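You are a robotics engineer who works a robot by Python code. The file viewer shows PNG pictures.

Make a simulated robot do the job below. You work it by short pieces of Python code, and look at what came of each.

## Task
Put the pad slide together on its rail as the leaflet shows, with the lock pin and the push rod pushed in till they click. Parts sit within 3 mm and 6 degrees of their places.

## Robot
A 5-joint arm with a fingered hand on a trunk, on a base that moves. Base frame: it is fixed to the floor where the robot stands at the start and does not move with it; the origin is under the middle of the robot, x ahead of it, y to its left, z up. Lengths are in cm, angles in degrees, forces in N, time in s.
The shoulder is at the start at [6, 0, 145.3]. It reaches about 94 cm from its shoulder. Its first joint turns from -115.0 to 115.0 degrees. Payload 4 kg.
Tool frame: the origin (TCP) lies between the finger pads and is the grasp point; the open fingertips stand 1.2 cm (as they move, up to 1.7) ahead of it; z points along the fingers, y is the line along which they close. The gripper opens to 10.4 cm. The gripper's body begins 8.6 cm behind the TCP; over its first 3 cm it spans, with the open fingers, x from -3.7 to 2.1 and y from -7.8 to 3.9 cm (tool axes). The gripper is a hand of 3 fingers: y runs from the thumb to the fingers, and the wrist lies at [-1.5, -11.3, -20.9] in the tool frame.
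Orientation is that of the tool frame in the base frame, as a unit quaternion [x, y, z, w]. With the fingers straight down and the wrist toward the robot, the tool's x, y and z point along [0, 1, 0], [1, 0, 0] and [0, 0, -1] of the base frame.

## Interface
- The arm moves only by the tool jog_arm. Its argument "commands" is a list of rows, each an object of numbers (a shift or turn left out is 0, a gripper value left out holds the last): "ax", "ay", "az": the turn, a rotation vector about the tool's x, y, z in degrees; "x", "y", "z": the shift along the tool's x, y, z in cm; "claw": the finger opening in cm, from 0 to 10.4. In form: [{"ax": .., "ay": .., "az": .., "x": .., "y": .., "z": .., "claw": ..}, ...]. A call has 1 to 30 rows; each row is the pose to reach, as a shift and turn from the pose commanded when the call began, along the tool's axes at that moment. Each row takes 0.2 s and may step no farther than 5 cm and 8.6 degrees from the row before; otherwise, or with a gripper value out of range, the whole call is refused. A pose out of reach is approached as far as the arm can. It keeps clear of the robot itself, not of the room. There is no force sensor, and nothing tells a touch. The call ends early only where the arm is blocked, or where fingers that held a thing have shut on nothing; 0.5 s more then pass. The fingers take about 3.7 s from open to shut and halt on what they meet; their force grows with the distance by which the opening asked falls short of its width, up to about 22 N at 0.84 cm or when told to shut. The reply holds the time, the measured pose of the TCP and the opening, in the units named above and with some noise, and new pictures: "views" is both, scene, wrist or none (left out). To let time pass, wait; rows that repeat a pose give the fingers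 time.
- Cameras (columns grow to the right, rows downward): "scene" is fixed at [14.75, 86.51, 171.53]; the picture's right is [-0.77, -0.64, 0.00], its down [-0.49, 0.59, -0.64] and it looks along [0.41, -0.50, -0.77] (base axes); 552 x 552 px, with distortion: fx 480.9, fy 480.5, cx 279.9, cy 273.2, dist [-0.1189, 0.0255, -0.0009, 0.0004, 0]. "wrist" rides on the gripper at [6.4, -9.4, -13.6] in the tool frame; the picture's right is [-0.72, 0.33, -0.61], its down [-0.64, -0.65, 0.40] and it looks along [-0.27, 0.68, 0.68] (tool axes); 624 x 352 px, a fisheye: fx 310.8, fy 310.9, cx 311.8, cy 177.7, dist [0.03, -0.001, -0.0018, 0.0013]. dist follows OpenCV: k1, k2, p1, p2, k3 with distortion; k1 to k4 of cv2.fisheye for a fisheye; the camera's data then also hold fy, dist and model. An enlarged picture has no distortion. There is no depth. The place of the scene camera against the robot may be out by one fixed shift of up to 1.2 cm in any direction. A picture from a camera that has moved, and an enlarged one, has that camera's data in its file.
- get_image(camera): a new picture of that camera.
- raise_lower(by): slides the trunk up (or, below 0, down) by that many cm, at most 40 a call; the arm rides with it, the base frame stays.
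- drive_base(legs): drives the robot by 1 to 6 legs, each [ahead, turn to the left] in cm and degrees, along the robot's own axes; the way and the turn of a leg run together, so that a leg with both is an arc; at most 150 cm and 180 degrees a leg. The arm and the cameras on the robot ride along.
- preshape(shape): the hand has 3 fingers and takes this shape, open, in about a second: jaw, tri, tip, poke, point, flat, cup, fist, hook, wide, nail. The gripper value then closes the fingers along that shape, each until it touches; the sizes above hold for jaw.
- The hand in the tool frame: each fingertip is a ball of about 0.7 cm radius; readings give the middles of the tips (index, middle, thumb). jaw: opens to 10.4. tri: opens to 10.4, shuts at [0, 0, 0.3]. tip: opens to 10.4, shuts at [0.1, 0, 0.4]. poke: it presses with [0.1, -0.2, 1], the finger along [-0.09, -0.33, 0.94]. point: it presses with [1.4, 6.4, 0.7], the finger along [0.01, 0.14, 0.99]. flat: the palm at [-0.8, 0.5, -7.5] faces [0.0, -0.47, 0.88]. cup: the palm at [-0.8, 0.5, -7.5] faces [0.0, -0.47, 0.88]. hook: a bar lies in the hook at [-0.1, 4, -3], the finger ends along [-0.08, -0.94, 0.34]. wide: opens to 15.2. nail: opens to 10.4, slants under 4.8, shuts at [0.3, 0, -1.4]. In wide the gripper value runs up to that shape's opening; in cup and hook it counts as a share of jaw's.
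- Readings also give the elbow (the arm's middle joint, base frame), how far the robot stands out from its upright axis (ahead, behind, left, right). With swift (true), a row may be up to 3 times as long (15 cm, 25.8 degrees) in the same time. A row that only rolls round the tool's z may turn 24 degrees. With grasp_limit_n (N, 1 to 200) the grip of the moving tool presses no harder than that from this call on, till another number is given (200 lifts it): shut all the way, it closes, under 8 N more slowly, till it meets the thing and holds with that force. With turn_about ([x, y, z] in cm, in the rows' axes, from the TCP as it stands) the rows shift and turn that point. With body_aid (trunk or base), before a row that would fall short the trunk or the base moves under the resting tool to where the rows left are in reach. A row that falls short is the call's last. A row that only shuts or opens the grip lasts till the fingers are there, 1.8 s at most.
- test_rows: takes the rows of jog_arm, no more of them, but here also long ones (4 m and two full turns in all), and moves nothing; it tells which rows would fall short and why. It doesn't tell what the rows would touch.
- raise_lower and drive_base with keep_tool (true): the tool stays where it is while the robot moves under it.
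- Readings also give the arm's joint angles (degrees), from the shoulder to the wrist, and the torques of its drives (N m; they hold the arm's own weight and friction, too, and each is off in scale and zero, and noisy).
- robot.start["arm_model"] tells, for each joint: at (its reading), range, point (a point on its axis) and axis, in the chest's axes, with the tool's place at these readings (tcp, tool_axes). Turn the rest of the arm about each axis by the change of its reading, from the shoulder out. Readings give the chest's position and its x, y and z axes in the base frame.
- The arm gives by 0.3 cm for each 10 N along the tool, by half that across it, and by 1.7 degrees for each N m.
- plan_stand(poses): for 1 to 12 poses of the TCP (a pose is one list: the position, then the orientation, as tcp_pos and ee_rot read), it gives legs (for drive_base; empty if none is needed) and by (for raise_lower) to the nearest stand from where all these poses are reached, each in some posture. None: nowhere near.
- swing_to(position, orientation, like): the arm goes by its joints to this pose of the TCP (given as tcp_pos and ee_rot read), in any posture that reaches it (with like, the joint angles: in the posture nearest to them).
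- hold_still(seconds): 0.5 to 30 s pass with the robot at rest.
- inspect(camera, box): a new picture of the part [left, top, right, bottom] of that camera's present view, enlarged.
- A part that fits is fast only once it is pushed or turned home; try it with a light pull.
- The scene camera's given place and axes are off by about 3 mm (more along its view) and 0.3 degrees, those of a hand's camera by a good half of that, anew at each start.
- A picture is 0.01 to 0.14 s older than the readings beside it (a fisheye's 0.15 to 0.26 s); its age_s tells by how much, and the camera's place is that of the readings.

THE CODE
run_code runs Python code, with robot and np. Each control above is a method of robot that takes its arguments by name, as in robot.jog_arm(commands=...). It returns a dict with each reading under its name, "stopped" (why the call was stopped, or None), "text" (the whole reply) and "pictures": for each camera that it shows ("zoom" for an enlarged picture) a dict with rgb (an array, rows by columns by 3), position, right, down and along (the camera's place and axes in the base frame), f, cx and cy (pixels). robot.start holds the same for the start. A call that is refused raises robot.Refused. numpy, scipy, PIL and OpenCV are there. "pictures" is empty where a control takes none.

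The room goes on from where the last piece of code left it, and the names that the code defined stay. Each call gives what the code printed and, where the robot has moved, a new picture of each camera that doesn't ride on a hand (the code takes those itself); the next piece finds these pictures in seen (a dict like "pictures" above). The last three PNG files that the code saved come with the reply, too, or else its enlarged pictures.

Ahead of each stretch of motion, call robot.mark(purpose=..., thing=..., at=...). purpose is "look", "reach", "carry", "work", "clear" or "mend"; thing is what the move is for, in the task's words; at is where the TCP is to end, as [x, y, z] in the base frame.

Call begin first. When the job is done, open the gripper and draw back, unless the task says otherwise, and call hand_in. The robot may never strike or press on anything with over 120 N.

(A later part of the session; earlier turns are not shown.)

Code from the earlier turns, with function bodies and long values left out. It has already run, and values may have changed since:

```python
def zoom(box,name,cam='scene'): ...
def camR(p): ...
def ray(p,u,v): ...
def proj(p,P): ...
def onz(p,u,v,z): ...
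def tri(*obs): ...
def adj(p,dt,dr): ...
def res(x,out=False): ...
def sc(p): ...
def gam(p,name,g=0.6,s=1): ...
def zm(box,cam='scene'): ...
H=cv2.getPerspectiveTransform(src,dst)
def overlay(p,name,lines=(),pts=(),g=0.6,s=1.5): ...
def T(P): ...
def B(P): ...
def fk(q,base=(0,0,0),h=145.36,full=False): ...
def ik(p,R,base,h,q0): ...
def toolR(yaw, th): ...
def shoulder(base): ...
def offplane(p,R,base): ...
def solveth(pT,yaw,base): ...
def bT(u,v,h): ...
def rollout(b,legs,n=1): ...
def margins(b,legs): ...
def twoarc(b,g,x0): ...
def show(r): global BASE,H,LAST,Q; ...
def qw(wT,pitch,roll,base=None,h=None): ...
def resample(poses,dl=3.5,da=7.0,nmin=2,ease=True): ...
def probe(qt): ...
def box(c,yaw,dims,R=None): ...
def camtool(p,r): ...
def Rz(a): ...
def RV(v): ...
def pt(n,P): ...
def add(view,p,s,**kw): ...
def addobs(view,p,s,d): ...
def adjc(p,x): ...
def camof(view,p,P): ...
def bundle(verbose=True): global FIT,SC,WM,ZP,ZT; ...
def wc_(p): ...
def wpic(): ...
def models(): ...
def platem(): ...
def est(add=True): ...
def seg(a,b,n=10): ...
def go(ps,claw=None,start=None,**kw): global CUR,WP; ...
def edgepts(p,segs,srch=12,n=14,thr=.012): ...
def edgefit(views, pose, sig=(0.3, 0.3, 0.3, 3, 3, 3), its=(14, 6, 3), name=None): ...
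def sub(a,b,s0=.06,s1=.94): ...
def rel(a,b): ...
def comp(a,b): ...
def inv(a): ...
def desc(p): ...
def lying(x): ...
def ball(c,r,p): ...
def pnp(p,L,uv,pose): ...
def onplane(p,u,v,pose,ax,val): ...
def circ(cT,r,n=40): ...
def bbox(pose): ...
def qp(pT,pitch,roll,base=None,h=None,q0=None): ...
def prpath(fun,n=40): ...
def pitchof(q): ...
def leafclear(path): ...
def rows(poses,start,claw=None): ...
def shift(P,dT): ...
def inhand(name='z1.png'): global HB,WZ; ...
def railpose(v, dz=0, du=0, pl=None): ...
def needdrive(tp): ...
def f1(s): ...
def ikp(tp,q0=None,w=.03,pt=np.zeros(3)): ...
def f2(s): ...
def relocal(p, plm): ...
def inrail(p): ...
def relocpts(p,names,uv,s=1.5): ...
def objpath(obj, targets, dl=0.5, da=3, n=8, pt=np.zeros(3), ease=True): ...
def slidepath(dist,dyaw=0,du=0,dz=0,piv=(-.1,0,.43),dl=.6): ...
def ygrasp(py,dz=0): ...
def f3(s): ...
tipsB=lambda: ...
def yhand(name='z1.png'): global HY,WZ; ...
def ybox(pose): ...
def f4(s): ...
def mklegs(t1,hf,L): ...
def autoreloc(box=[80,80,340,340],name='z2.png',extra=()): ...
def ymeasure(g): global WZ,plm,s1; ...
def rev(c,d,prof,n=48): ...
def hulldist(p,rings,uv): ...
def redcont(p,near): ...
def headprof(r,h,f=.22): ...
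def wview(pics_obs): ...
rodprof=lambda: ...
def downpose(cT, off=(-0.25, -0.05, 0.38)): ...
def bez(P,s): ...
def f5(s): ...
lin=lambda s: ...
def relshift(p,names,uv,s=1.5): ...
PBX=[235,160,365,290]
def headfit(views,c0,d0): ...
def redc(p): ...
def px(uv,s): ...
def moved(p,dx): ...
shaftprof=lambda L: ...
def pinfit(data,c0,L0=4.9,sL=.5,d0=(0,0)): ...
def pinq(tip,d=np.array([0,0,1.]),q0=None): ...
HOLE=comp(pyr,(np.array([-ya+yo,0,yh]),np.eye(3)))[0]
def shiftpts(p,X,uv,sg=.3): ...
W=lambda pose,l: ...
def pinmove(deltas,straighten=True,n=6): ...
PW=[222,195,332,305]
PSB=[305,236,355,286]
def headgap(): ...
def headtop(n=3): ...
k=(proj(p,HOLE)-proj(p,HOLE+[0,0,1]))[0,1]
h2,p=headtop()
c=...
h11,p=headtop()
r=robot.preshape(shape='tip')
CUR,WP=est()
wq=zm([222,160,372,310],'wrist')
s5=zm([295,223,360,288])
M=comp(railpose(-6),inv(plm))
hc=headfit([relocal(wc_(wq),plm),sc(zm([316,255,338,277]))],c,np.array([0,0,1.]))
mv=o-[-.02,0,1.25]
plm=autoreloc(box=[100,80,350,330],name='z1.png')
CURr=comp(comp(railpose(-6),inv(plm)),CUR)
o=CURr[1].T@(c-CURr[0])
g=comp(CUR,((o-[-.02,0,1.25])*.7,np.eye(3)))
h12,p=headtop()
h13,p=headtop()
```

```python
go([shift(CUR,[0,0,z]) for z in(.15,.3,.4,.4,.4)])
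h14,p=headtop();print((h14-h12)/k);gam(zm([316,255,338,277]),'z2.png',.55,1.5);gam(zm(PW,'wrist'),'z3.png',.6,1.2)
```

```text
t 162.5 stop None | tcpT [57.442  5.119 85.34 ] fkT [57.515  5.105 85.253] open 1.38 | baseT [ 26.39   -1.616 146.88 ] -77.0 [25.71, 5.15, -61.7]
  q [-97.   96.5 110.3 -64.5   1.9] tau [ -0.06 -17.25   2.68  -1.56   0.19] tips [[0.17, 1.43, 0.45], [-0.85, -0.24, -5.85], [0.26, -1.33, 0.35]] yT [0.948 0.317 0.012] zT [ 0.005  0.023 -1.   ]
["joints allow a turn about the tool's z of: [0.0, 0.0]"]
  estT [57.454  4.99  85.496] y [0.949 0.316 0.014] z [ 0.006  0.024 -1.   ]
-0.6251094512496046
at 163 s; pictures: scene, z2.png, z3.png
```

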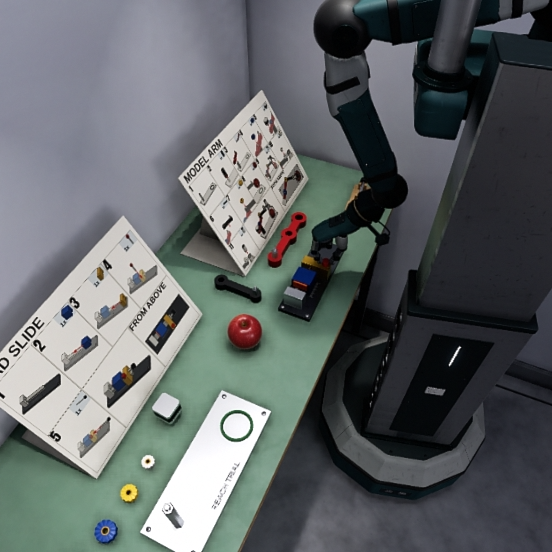

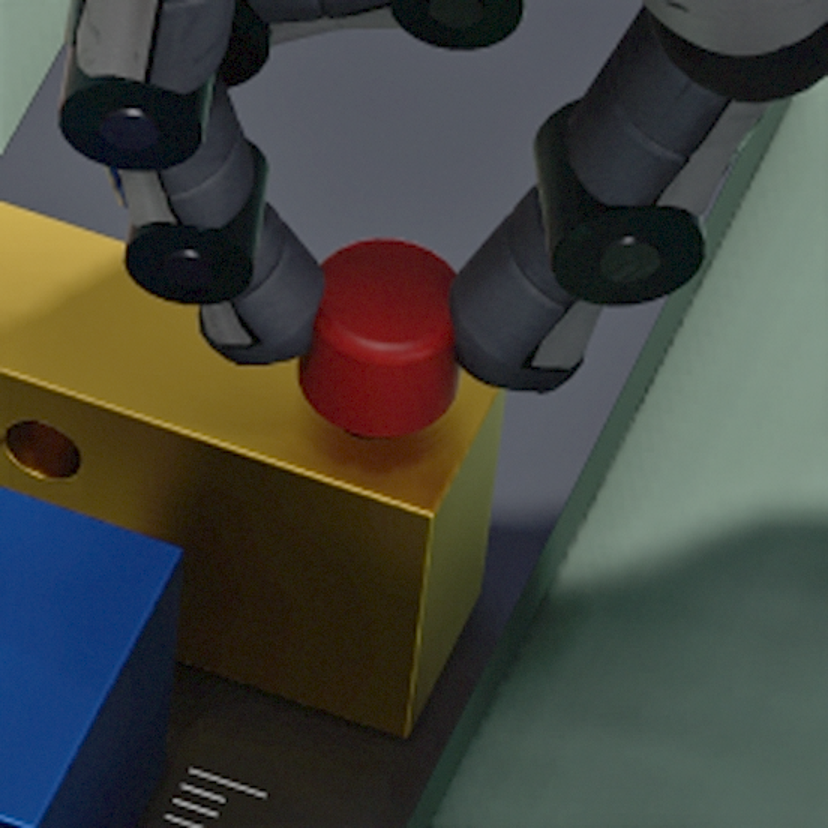

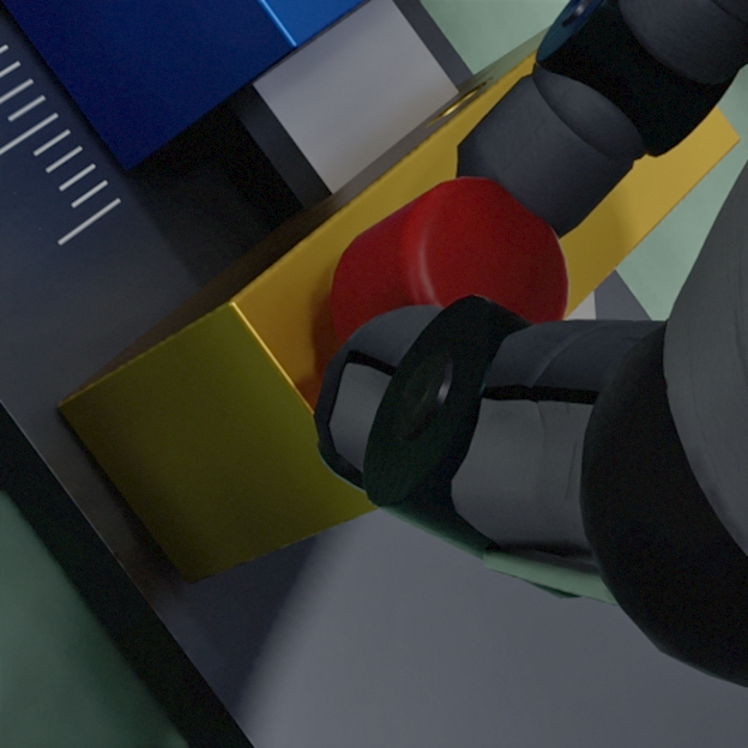

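```python
go([shift(CUR,[0,0,-.15])]*3,claw=2.8)
h15,p=headtop();print((h15-h12)/k);s5=zm([316,255,338,277]);gam(s5,'z2.png',.55,1.5);wq=zm(PW,'wrist');gam(wq,'z3.png',.6,1.5)
```

```text
t 163.6 stop None | tcpT [57.297  5.044 85.4  ] fkT [57.332  5.028 85.402] open 2.8 | baseT [ 26.139  -1.661 146.95 ] -76.99 [25.7, 5.16, -61.7]
  q [-96.9  96.4 110.4 -64.6   1.9] tau [  0.58 -15.19   2.1   -0.65   0.09] tips [[0.09, 2.19, 0.47], [-0.86, -0.5, -5.13], [0.08, -2.21, 0.27]] yT [0.949 0.316 0.013] zT [ 0.005  0.026 -1.   ]
["joints allow a turn about the tool's z of: [0.0, 0.0]"]
  estT [57.348  5.165 85.308] y [0.949 0.316 0.013] z [ 0.007  0.022 -1.   ]
-0.691979595314021
at 164 s; pictures: scene, z2.png, z3.png
```

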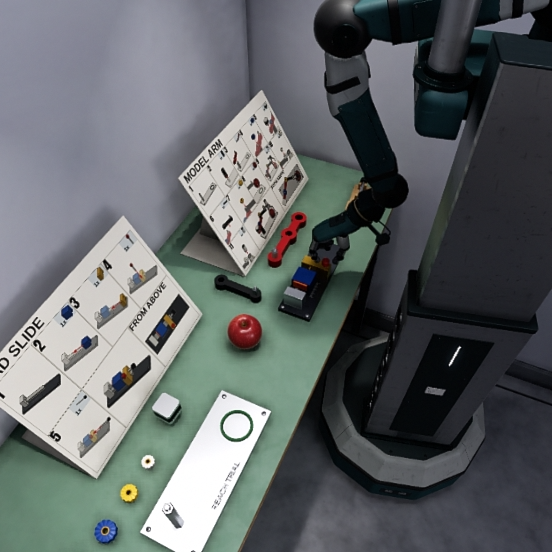

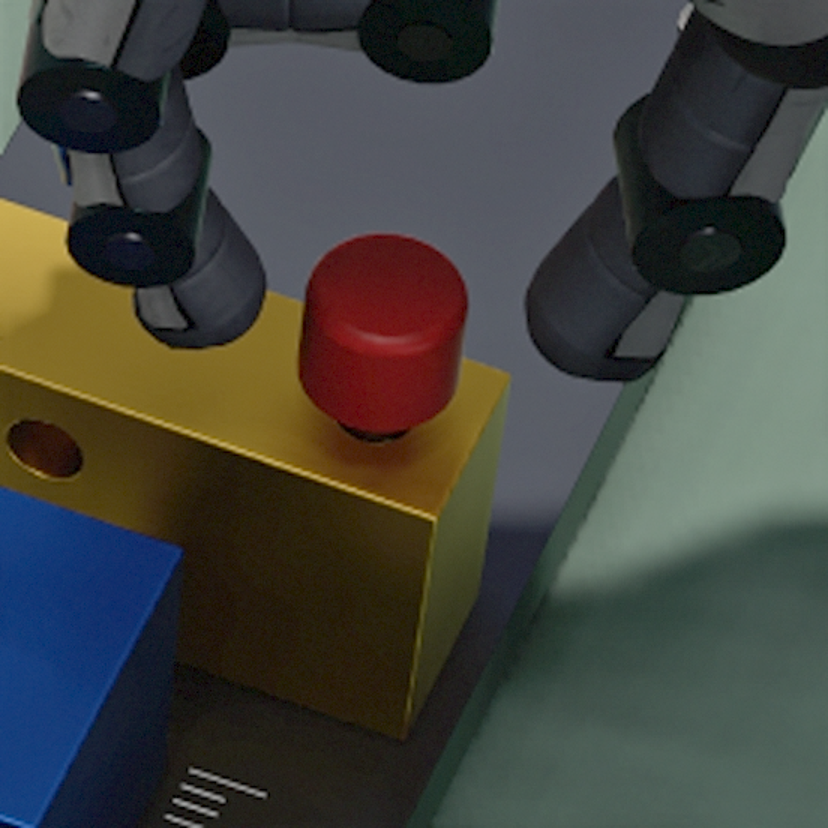

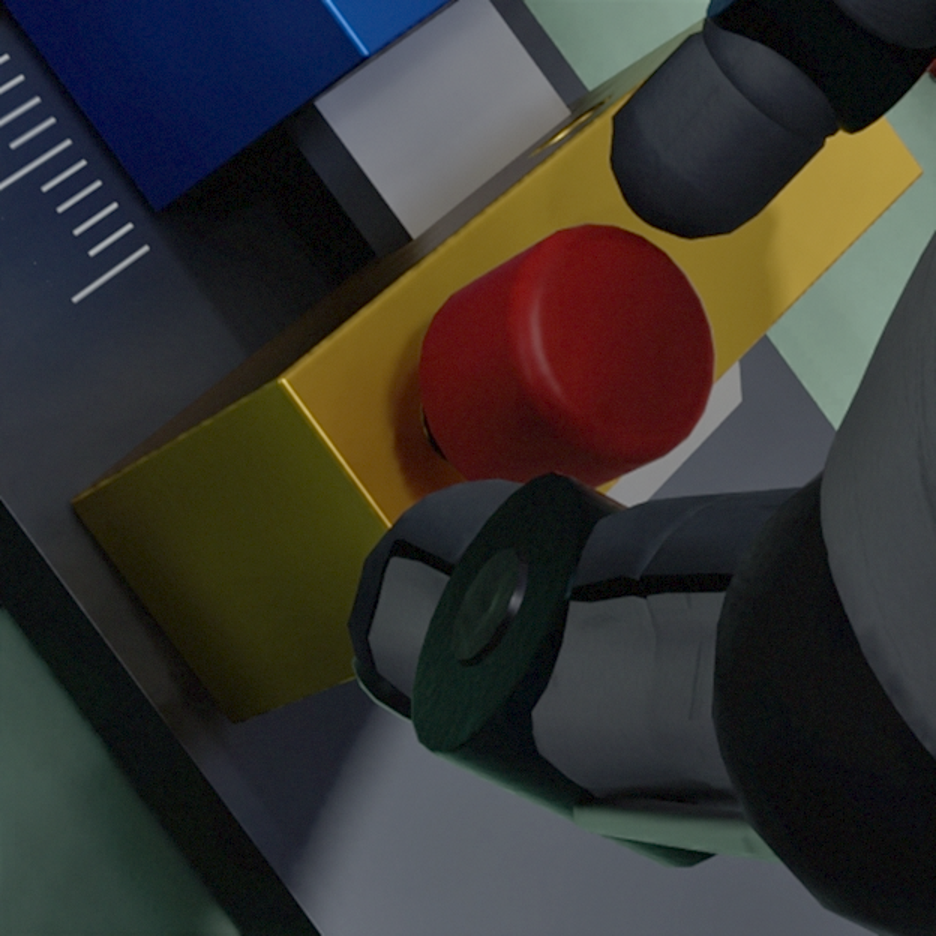

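```python
robot.mark(purpose='mend',thing='lock pin',at=[float(a) for a in CUR[0]+[0,0,4.5]])
plm=autoreloc(box=[100,80,350,330],name='z1.png');CURr=comp(comp(railpose(-6),inv(plm)),CUR)
hc=headfit([relocal(wc_(wq),plm),sc(s5)],c+[0,0,.69],np.array([0,0,1.]));o=CURr[1].T@(hc-CURr[0]);print(T(hc-c),o)
g=comp(CUR,(o-[.08,0,1.0],np.eye(3)))
go([g]*9,claw=[2.8]+[0]*8,grasp_limit_n=18)
wq=zm(PBX,'wrist');c0=redc(wq);gam(wq,'z1.png',.6,1.2)
go([shift(CUR,[0,0,z]) for z in(.3,.8,1.4,2.,2.6,3.1,3.4,3.4)])
wq=zm(PBX,'wrist');print(c0,redc(wq));gam(wq,'z2.png',.6,1.2);gam(zm([308,240,344,276]),'z3.png',.6,1.5)
```

```text
edgefit [ 0.015  0.065 -0.109  0.013  0.003  0.011] sd [0.034 0.012 0.044 0.137 0.134 0.129] med 0.23 106
[0.014 0.054 0.714] [ 0.143 -0.002  1.392]
t 167.0 stop None | tcpT [57.382  5.28  85.01 ] fkT [57.305  5.13  84.977] open 1.26 | baseT [ 26.19   -1.665 146.95 ] -76.99 [25.71, 5.16, -61.7]
  q [-97.1  97.1 109.6 -64.5   2.1] tau [ -0.29 -14.06   3.26  -0.66   0.08] tips [[0.13, 1.35, 0.41], [-0.9, -0.17, -5.74], [0.04, -1.37, 0.3]] yT [0.949 0.316 0.015] zT [ 0.006  0.027 -1.   ]
["joints allow a turn about the tool's z of: [0.0, 0.0]"]
  estT [57.302  5.193 84.912] y [0.948 0.318 0.013] z [ 0.005  0.026 -1.   ]
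t 168.9 stop None | tcpT [57.267  5.353 88.39 ] fkT [57.231  5.237 88.364] open 1.21 | baseT [ 26.146  -1.674 146.95 ] -76.99 [25.7, 5.16, -61.7]
  q [-97.3  91.7 116.  -65.5   2.2] tau [  0.24 -14.93   2.04  -0.78   0.04] tips [[0.13, 1.35, 0.41], [-0.9, -0.17, -5.74], [0.04, -1.37, 0.3]] yT [0.948 0.319 0.013] zT [ 0.005  0.026 -1.   ]
["joints allow a turn about the tool's z of: [0.0, 0.0]"]
  estT [57.214  5.222 88.358] y [0.948 0.317 0.014] z [ 0.007  0.026 -1.   ]
[  269.993   360.959 17208.   ] [  292.084   350.281 16928.   ]
at 169 s; pictures: scene, z1.png, z2.png, z3.png
```

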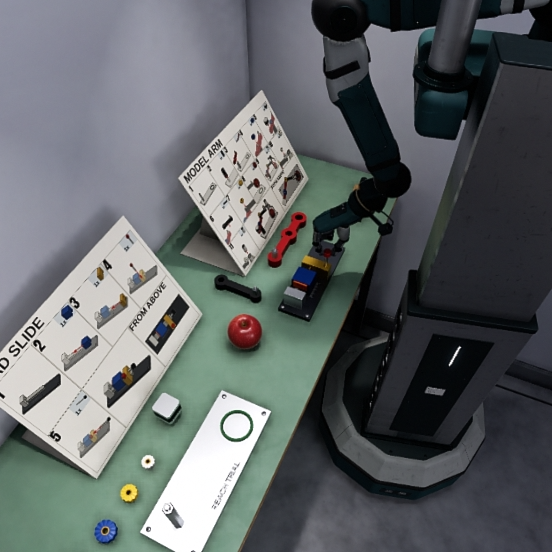

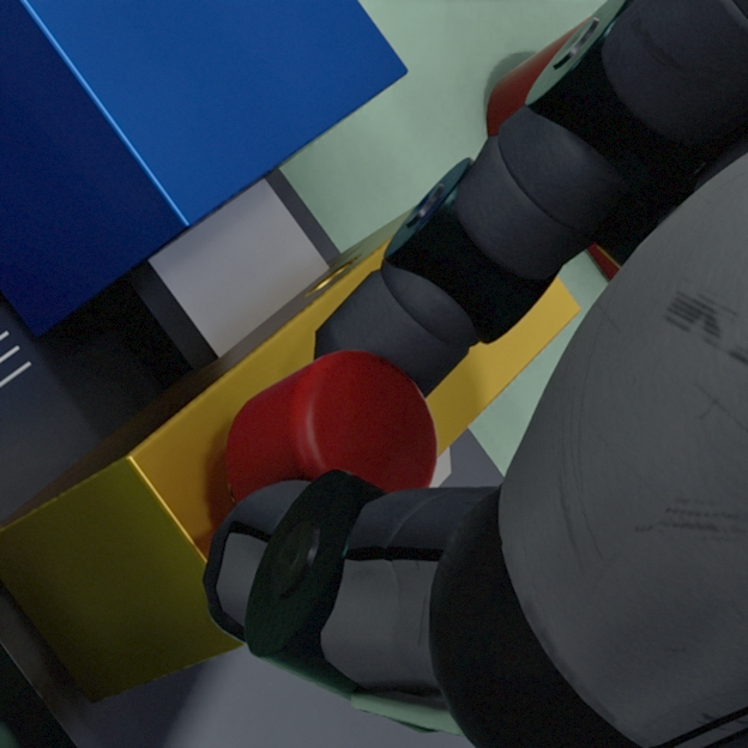

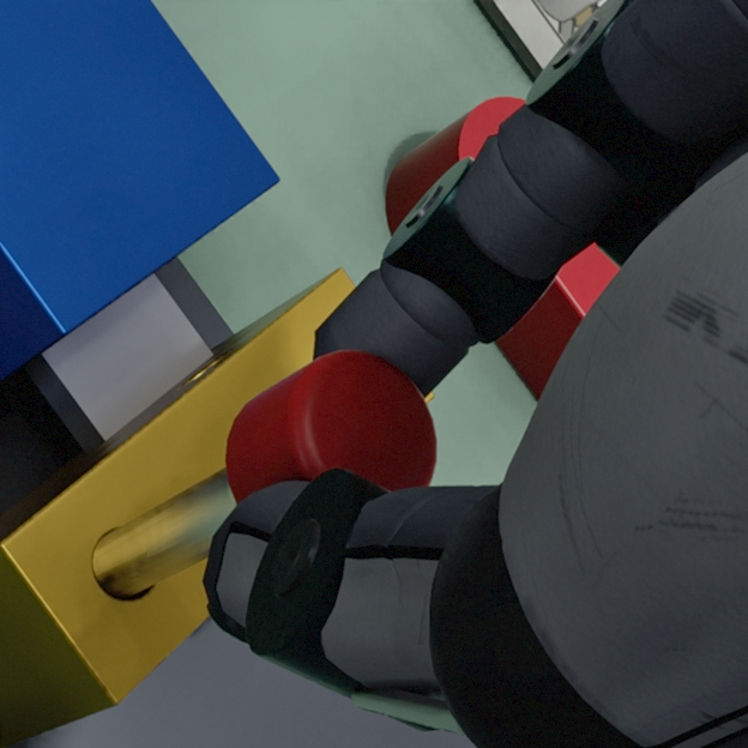

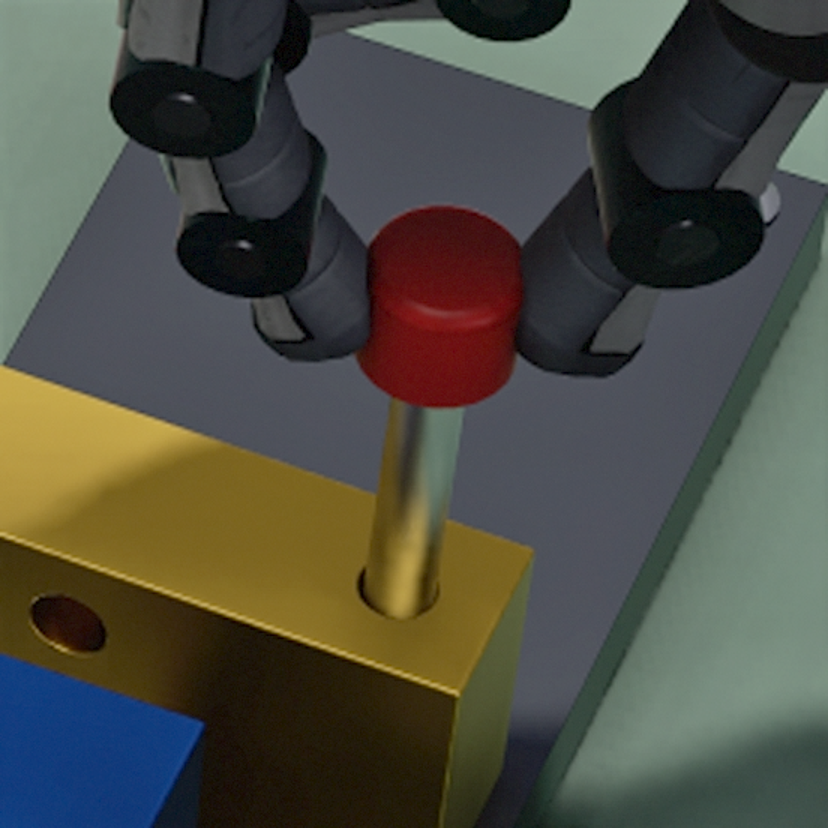

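```python
import inspect as _i
print(desc(CUR) if callable(desc) else None)
print(Q,BASE,H)
p=zm([300,225,360,285]); gam(p,'a.png',0.7,1)
```

```text
(array([57.214,  5.222, 88.358]), array([-104.846, -145.607,   -2.217]))
[-97.3  91.7 116.  -65.5   2.2] (25.67, 5.24, np.float64(-61.78966318176849)) 146.95
at 169 s; pictures: a.png
```

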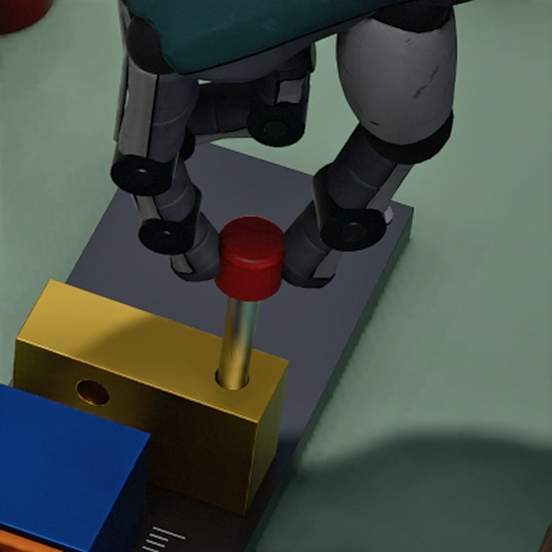

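```python
tgt=shift(CUR,[0,0,1.3])
robot.mark(purpose='mend',thing='lock pin',at=[float(v) for v in tgt[0]])
r=go([shift(CUR,[0,0,.6]),tgt,tgt])
p=zm([308,232,348,272]); gam(p,'a.png',0.7,1.3)
gam(WP,'b.png',0.7,1.5)
print(HOLE, T(HOLE) if np.ndim(HOLE)==1 else '')
```

```text
t 169.8 stop None | tcpT [57.232  5.3   89.59 ] fkT [57.125  5.206 89.679] open 1.21 | baseT [ 26.148  -1.664 146.95 ] -76.99 [25.71, 5.16, -61.7]
  q [-97.3  89.6 118.5 -65.8   2.2] tau [  0.12 -15.18   2.95  -0.63   0.06] tips [[0.13, 1.35, 0.41], [-0.9, -0.17, -5.74], [0.04, -1.37, 0.3]] yT [0.948 0.319 0.012] zT [ 0.003  0.027 -1.   ]
["joints allow a turn about the tool's z of: [0.0, 0.0]"]
  estT [57.194  5.418 89.692] y [0.948 0.318 0.013] z [ 0.004  0.028 -1.   ]
[53.967 20.089 83.134] [57.346  5.236 83.134]
at 170 s; pictures: scene, a.png, b.png
```

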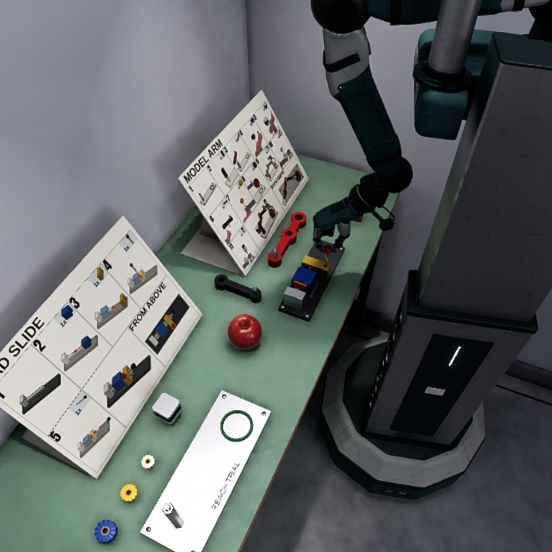

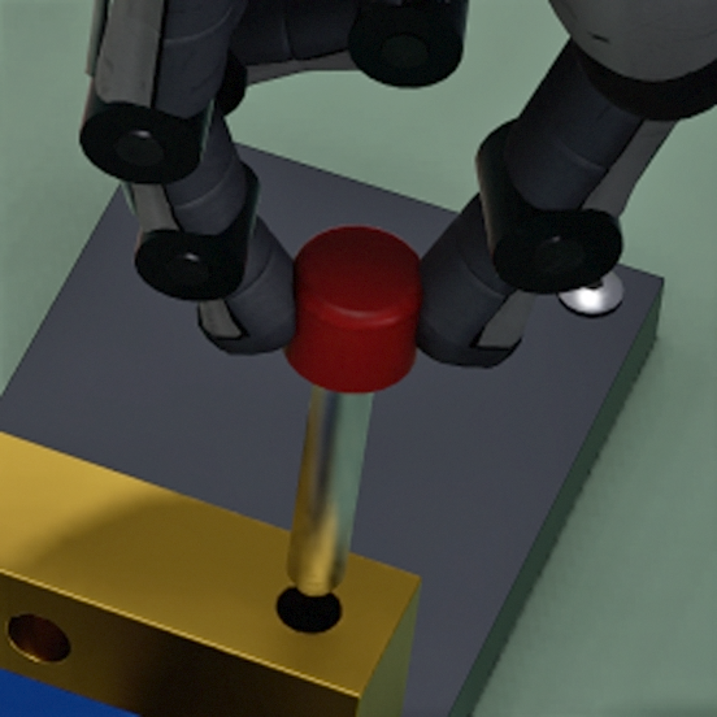

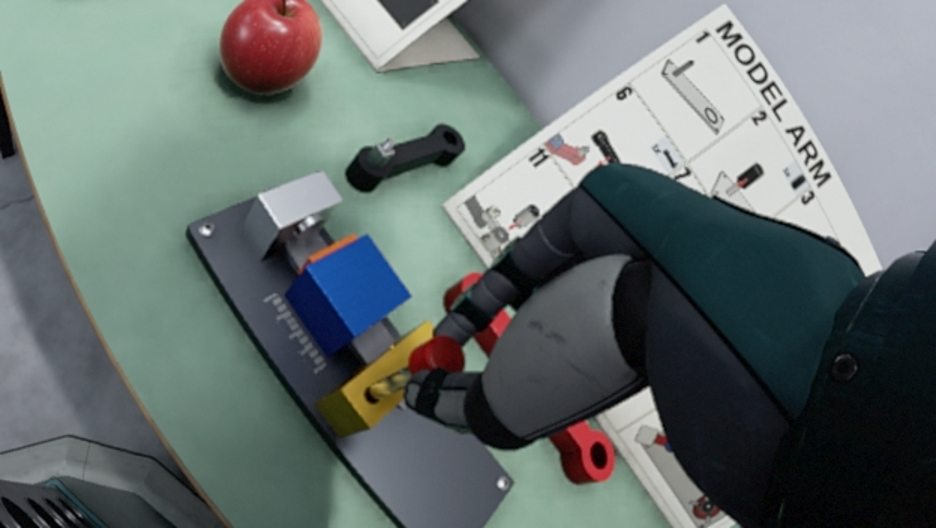

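```python
print(PW,PBX,PSB)
ps=sc(zm([316,250,338,272]))
up=np.array([0,0,1.])
overlay(ps,'a.png',[np.array([HOLE,HOLE+up*5]),circ(HOLE,.46) if True else None],g=.7,s=1.3)
pw=zm([222,222,302,282],'wrist'); gam(pw,'b.png',.7,1.4)
```

```text
[222, 195, 332, 305] [235, 160, 365, 290] [305, 236, 355, 286]
at 170 s; pictures: a.png, b.png
```

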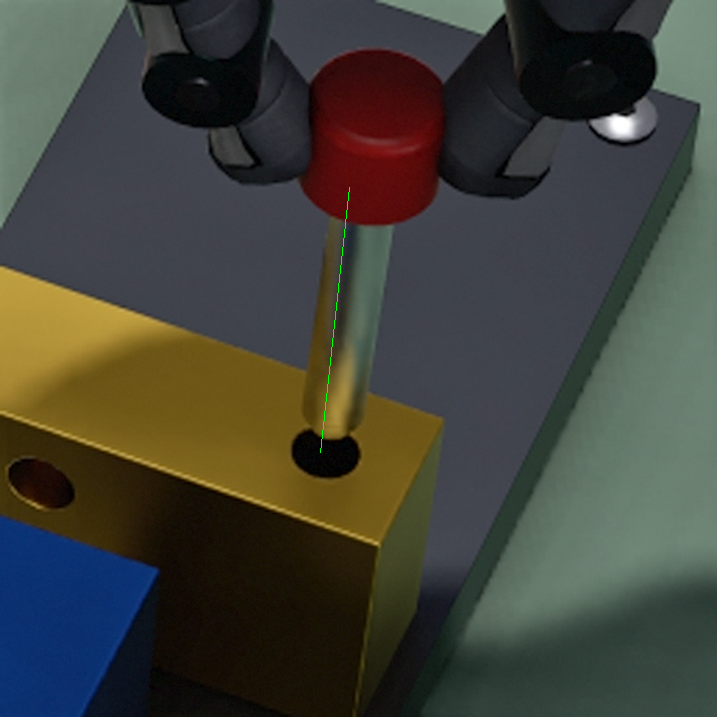

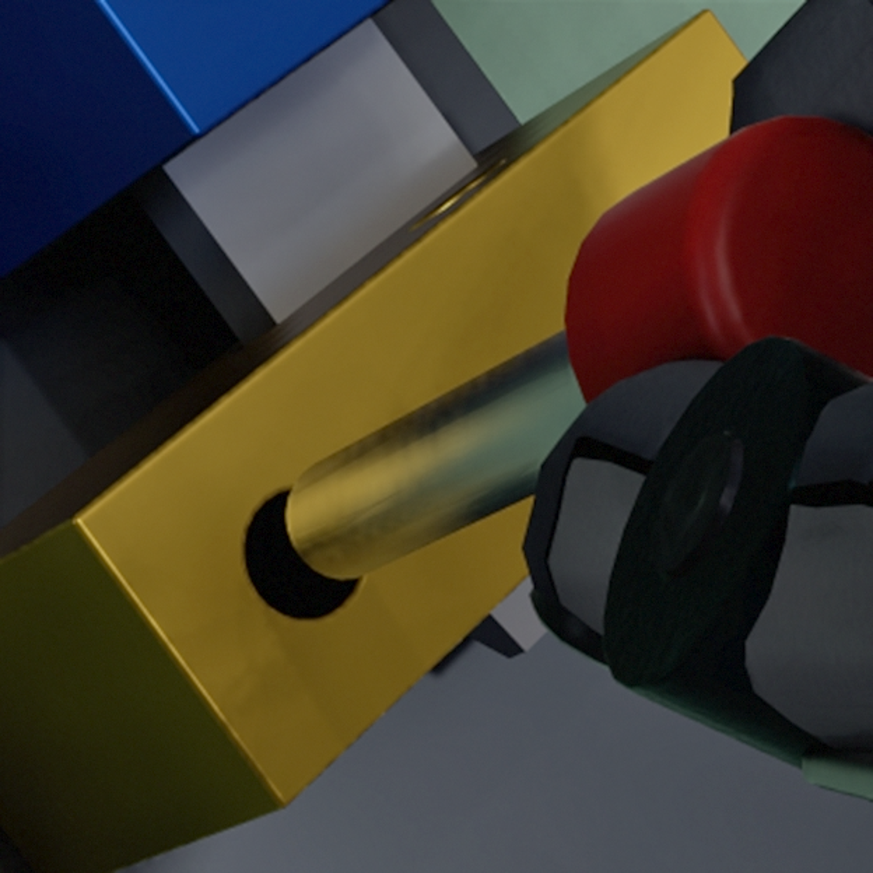

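```python
P0=CUR
robot.mark(purpose='work',thing='lock pin',at=[float(v) for v in shift(CUR,[0,-.07,-5.05])[0]])
r=go([shift(CUR,[0.01,-.07,-.3]),shift(CUR,[0.01,-.07,-.8]),shift(CUR,[0.01,-.07,-1.5])])
ps=sc(zm([316,250,338,272]));gam(ps,'a.png',.7,1.2)
pw=zm([222,202,322,282],'wrist'); gam(pw,'b.png',.7,1.2)
```

```text
t 170.9 stop None | tcpT [57.266  5.197 88.24 ] fkT [57.284  5.189 88.163] open 1.26 | baseT [ 26.146  -1.674 146.95 ] -76.99 [25.71, 5.16, -61.7]
  q [-97.2  92.  115.6 -65.4   2.1] tau [  0.05 -14.52   2.44  -0.69   0.13] tips [[0.13, 1.35, 0.41], [-0.93, -0.23, -5.86], [0.07, -1.46, 0.18]] yT [0.949 0.316 0.015] zT [ 0.006  0.027 -1.   ]
["joints allow a turn about the tool's z of: [0.0, 0.0]"]
  estT [57.254  5.301 88.186] y [0.948 0.318 0.013] z [ 0.005  0.025 -1.   ]
at 171 s; pictures: scene, a.png, b.png
```

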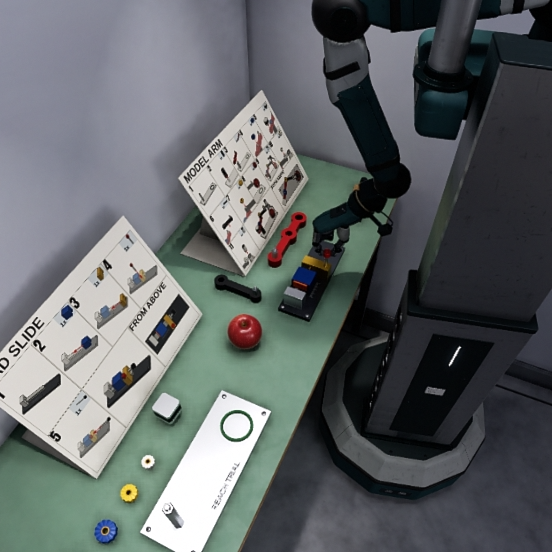

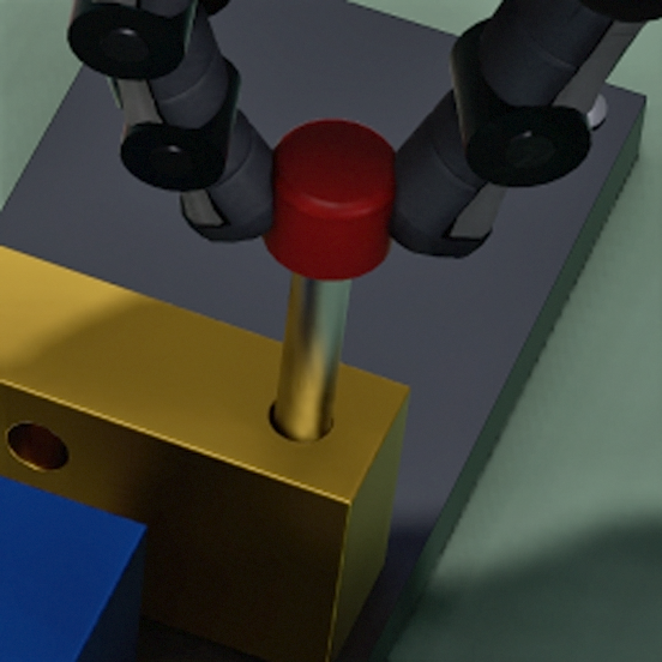

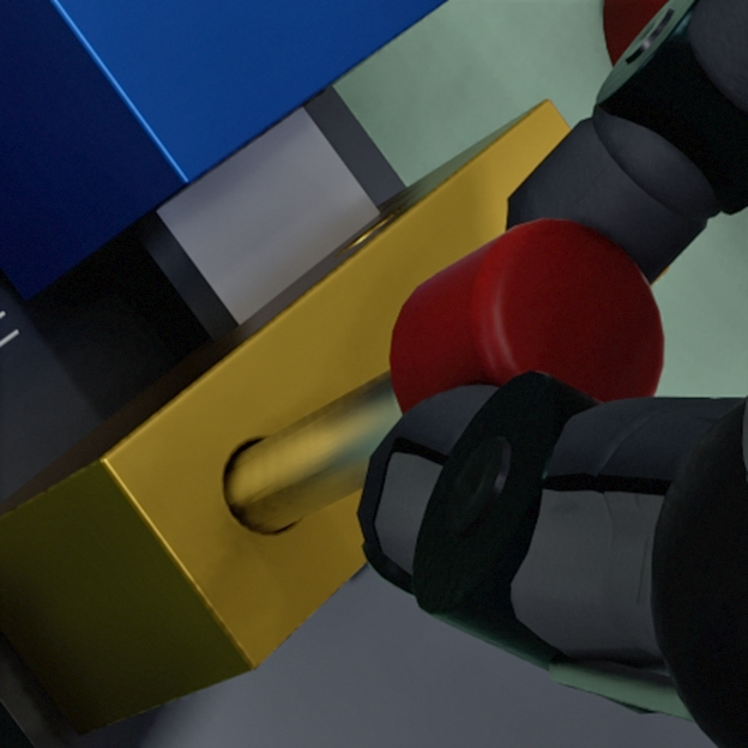

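```python
r=go([shift(CUR,[0.0,-.01*i,-3.6*i/6]) for i in range(1,7)])
ps=sc(zm([316,255,338,277]));gam(ps,'a.png',.7,1.2)
pw=zm([222,202,322,282],'wrist'); gam(pw,'b.png',.7,1.2)
ht,_=headtop();print('gap',(h2+0.05*k-ht)/k,h2,k)
```

```text
t 172.4 stop None | tcpT [57.313  5.143 84.79 ] fkT [57.337  5.147 84.88 ] open 1.29 | baseT [ 26.124  -1.678 146.95 ] -77.0 [25.71, 5.15, -61.7]
  q [-97.1  97.3 109.3 -64.6   2.1] tau [ -0.41 -10.72   2.73   0.59   0.03] tips [[0.13, 1.35, 0.41], [-0.93, -0.23, -5.86], [0.07, -1.35, 0.14]] yT [0.949 0.316 0.015] zT [ 0.006  0.027 -1.   ]
["joints allow a turn about the tool's z of: [0.0, 0.0]"]
  estT [57.351  5.176 84.846] y [0.948 0.317 0.016] z [ 0.008  0.027 -1.   ]
gap 0.6442660751114491 259.4131159066447 30.136469645353372
at 172 s; pictures: scene, a.png, b.png
```

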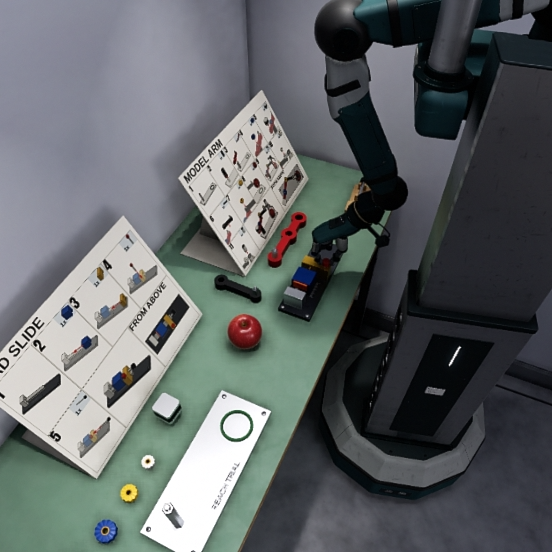

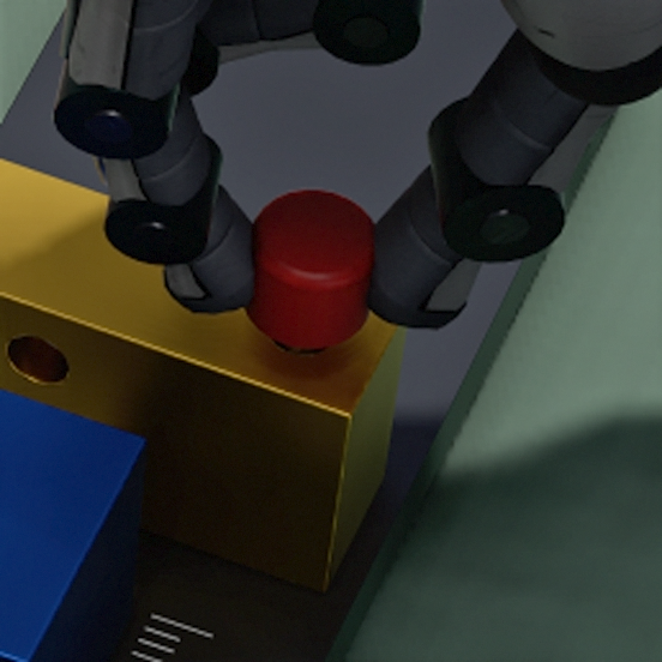

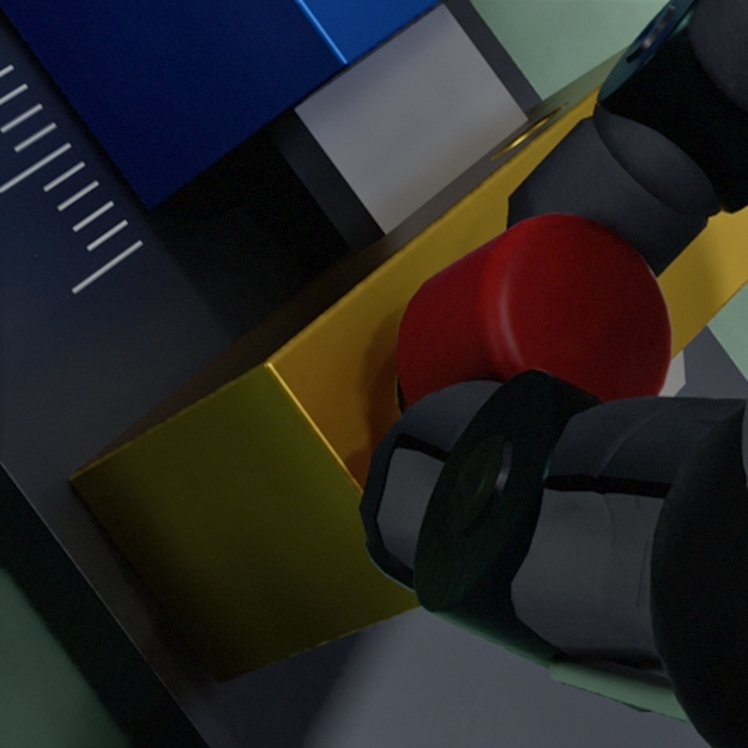

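```python
cT=T(CUR[0]);dT=np.array([57.5,5.1,87.2])-cT
robot.mark(purpose='reach',thing='lock pin',at=[float(v) for v in B([57.5,5.1,87.2])])
ps_=[shift(CUR,[0,0,.25]),shift(CUR,[0,0,.25]),shift(CUR,[0,0,.9]),shift(CUR,dT*[.5,.5,.75]),shift(CUR,dT+[0,0,.25])]
r=go(ps_,claw=[0,3.2,3.4,3.4,3.4])
r=robot.preshape(shape='poke');show(r);CUR,WP=est();print(T(CUR[0]))
ps=sc(zm([308,240,344,276]));gam(ps,'a.png',.7,1.2)
pw=zm([222,182,352,282],'wrist'); gam(pw,'b.png',.7,1.2)
ht,_=headtop();print('gap',(h2+0.05*k-ht)/k)
```

```text
t 174.4 stop None | tcpT [57.463  5.237 87.25 ] fkT [57.331  5.155 87.21 ] open 3.24 | baseT [ 26.139  -1.661 146.95 ] -76.99 [25.71, 5.16, -61.7]
  q [-97.1  93.5 113.8 -65.1   2. ] tau [ -0.33 -15.55   2.28  -0.76   0.07] tips [[0.08, 2.43, 0.4], [-0.83, -0.4, -4.71], [0.0, -2.5, 0.29]] yT [0.949 0.314 0.015] zT [ 0.008  0.026 -1.   ]
["joints allow a turn about the tool's z of: [0.0, 0.0]"]
  estT [57.282  5.265 87.232] y [0.948 0.319 0.012] z [ 0.004  0.025 -1.   ]
t 176.0 stop None | tcpT [57.466  5.247 87.24 ] fkT [57.328  5.145 87.21 ] open 0.01 | baseT [ 26.136  -1.671 146.95 ] -76.99 [25.71, 5.16, -61.7]
  q [-97.1  93.5 113.8 -65.1   2. ] tau [ -0.01 -15.22   2.67  -0.58   0.12] tips [[0.25, 0.38, 0.4], [-0.96, -0.41, -4.15], [1.19, 0.02, -3.53]] yT [0.948 0.317 0.015] zT [ 0.008  0.026 -1.   ]
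[57.285  5.268 87.222]
gap 0.187551805130713
at 176 s; pictures: scene, a.png, b.png
```

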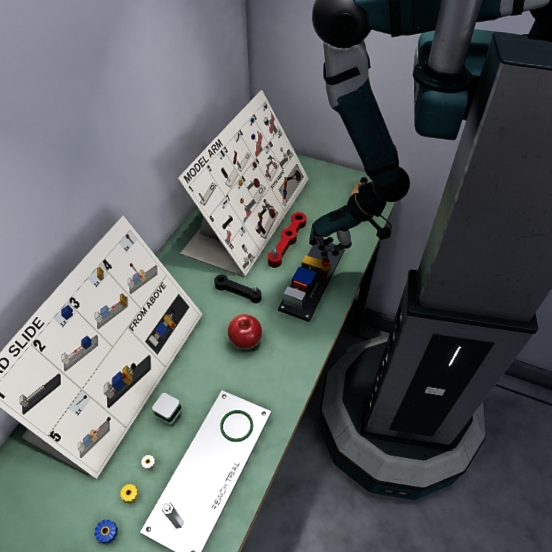

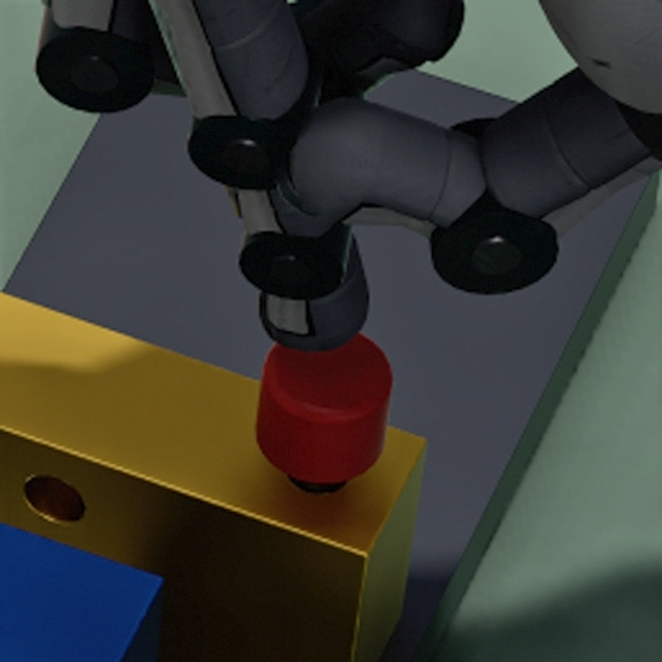

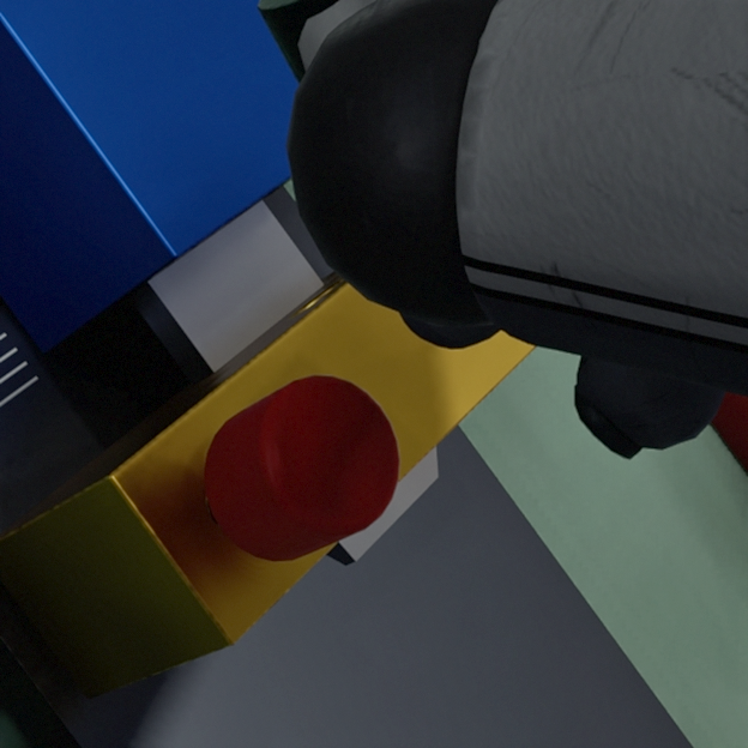

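```python
CUR,WP=est(add=False);cT=T(CUR[0]);print(cT)
robot.mark(purpose='work',thing='lock pin',at=[float(v) for v in B([57.48,5.05,85.5])])
zs=[86.9,86.55,86.2,85.85,85.5,85.15,84.8,84.5,84.4]
ps_=[shift(CUR,np.array([57.48,5.05,z])-cT) for z in zs]
r=go(ps_)
ps=sc(zm([316,255,338,277]));gam(ps,'a.png',.7,1.2)
pw=zm([222,182,352,282],'wrist'); gam(pw,'b.png',.7,1.2)
```

```text
[57.285  5.268 87.222]
t 178.3 stop None | tcpT [57.813  5.152 85.38 ] fkT [57.674  5.146 85.586] open 0.01 | baseT [ 25.947  -1.682 147.1  ] -77.0 [25.71, 5.15, -61.7]
  q [-96.8  96.3 109.9 -64.5   2.1] tau [-0.72 -2.92  2.67  3.87 -0.27] tips [[0.36, -0.27, 0.17], [-0.93, -0.42, -4.75], [0.55, -0.4, -4.1]] yT [0.95  0.312 0.022] zT [ 0.013  0.029 -0.999]
["joints allow a turn about the tool's z of: [0.0, 0.0]"]
  estT [57.818  5.152 85.564] y [0.949 0.313 0.023] z [ 0.015  0.028 -0.999]
at 178 s; pictures: scene, a.png, b.png
```

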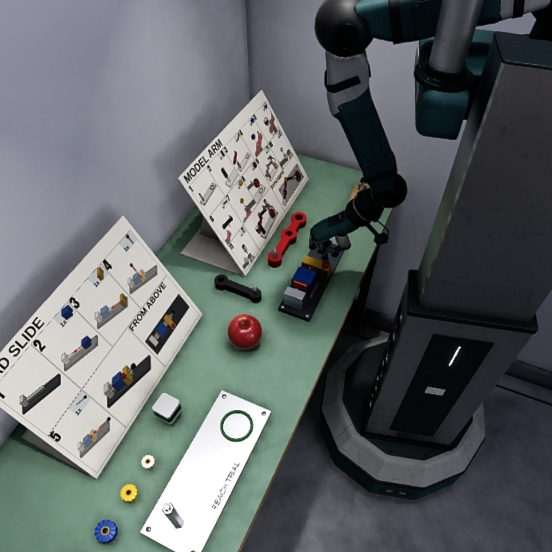

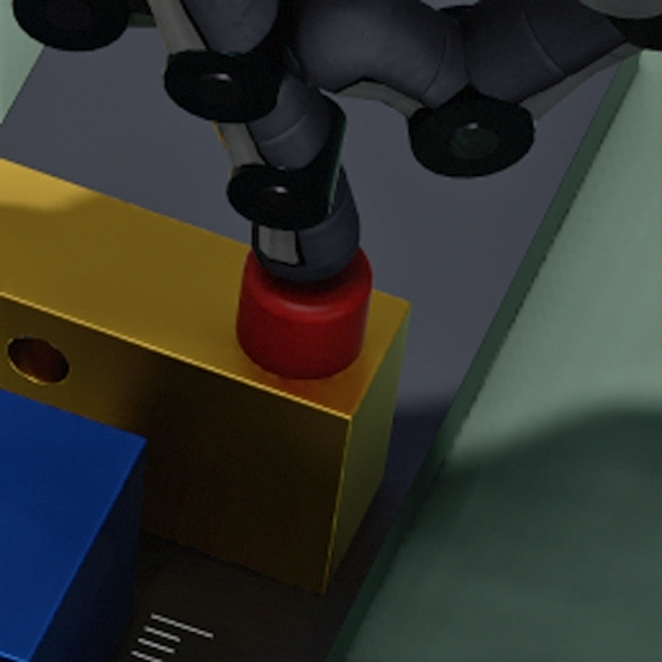

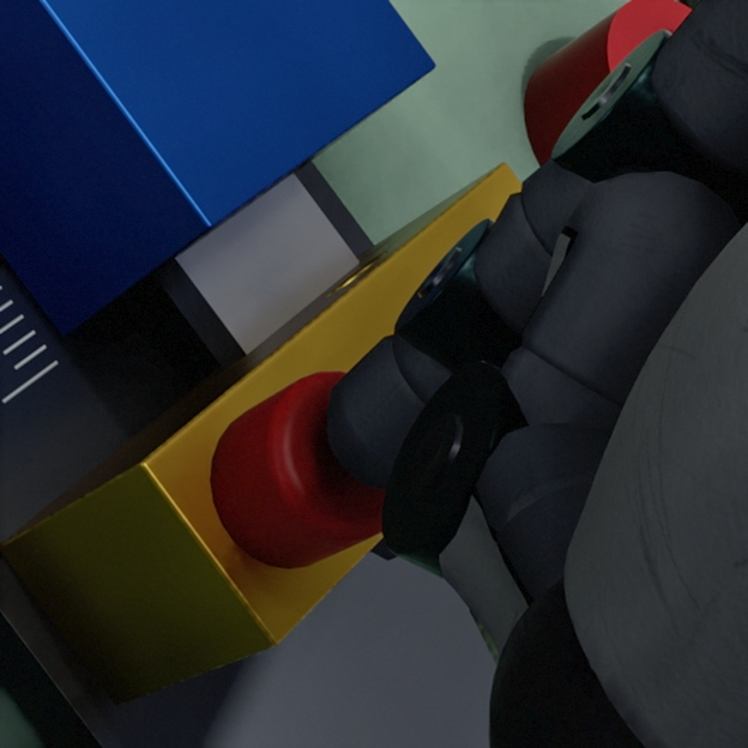

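```python
CMD=(B([57.48,5.05,84.4]),P0[1])
robot.mark(purpose='reach',thing='lock pin',at=[float(v) for v in B([57.33,5.17,84.55])])
r=go([shift(CMD,[0,0,.6]),shift(CMD,[-.03,.03,1.6]),shift(CMD,[-.12,.1,2.6])],start=CMD)
r=robot.preshape(shape='tip');show(r);CUR,WP=est();print(T(CUR[0]))
ht,_=headtop();print('gap',(h2+0.05*k-ht)/k);HT3=ht
ps=sc(zm([316,255,338,277]));gam(ps,'a.png',.7,1.2)
pw=zm([222,182,352,282],'wrist'); gam(pw,'b.png',.7,1.2)
```

```text
t 179.5 stop None | tcpT [57.472  5.079 87.03 ] fkT [57.532  5.114 87.243] open 0.01 | baseT [ 26.209  -1.556 147.11 ] -76.99 [25.7, 5.16, -61.7]
  q [-96.8  93.6 113.5 -64.8   1.8] tau [  0.32 -15.85   2.54  -0.61   0.19] tips [[0.23, 0.05, 0.35], [-0.93, -0.42, -4.75], [0.62, -0.33, -4.06]] yT [0.95  0.313 0.01 ] zT [ 0.004  0.021 -1.   ]
["joints allow a turn about the tool's z of: [0.0, 0.0]"]
  estT [57.516  5.076 87.146] y [0.949 0.314 0.012] z [ 0.005  0.023 -1.   ]
t 180.4 stop None | tcpT [57.472  5.079 87.04 ] fkT [57.521  5.103 87.243] open 9.62 | baseT [ 26.197  -1.563 147.11 ] -77.0 [25.71, 5.15, -61.7]
  q [-96.8  93.6 113.5 -64.8   1.8] tau [  0.27 -15.16   2.6   -0.67   0.08] tips [[-0.04, 5.62, 0.29], [-0.93, -0.42, -4.75], [0.04, -5.55, 0.32]] yT [0.95  0.313 0.01 ] zT [ 0.004  0.021 -1.   ]
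[57.505  5.078 87.154]
gap -0.005986550096799823
at 181 s; pictures: scene, a.png, b.png
```

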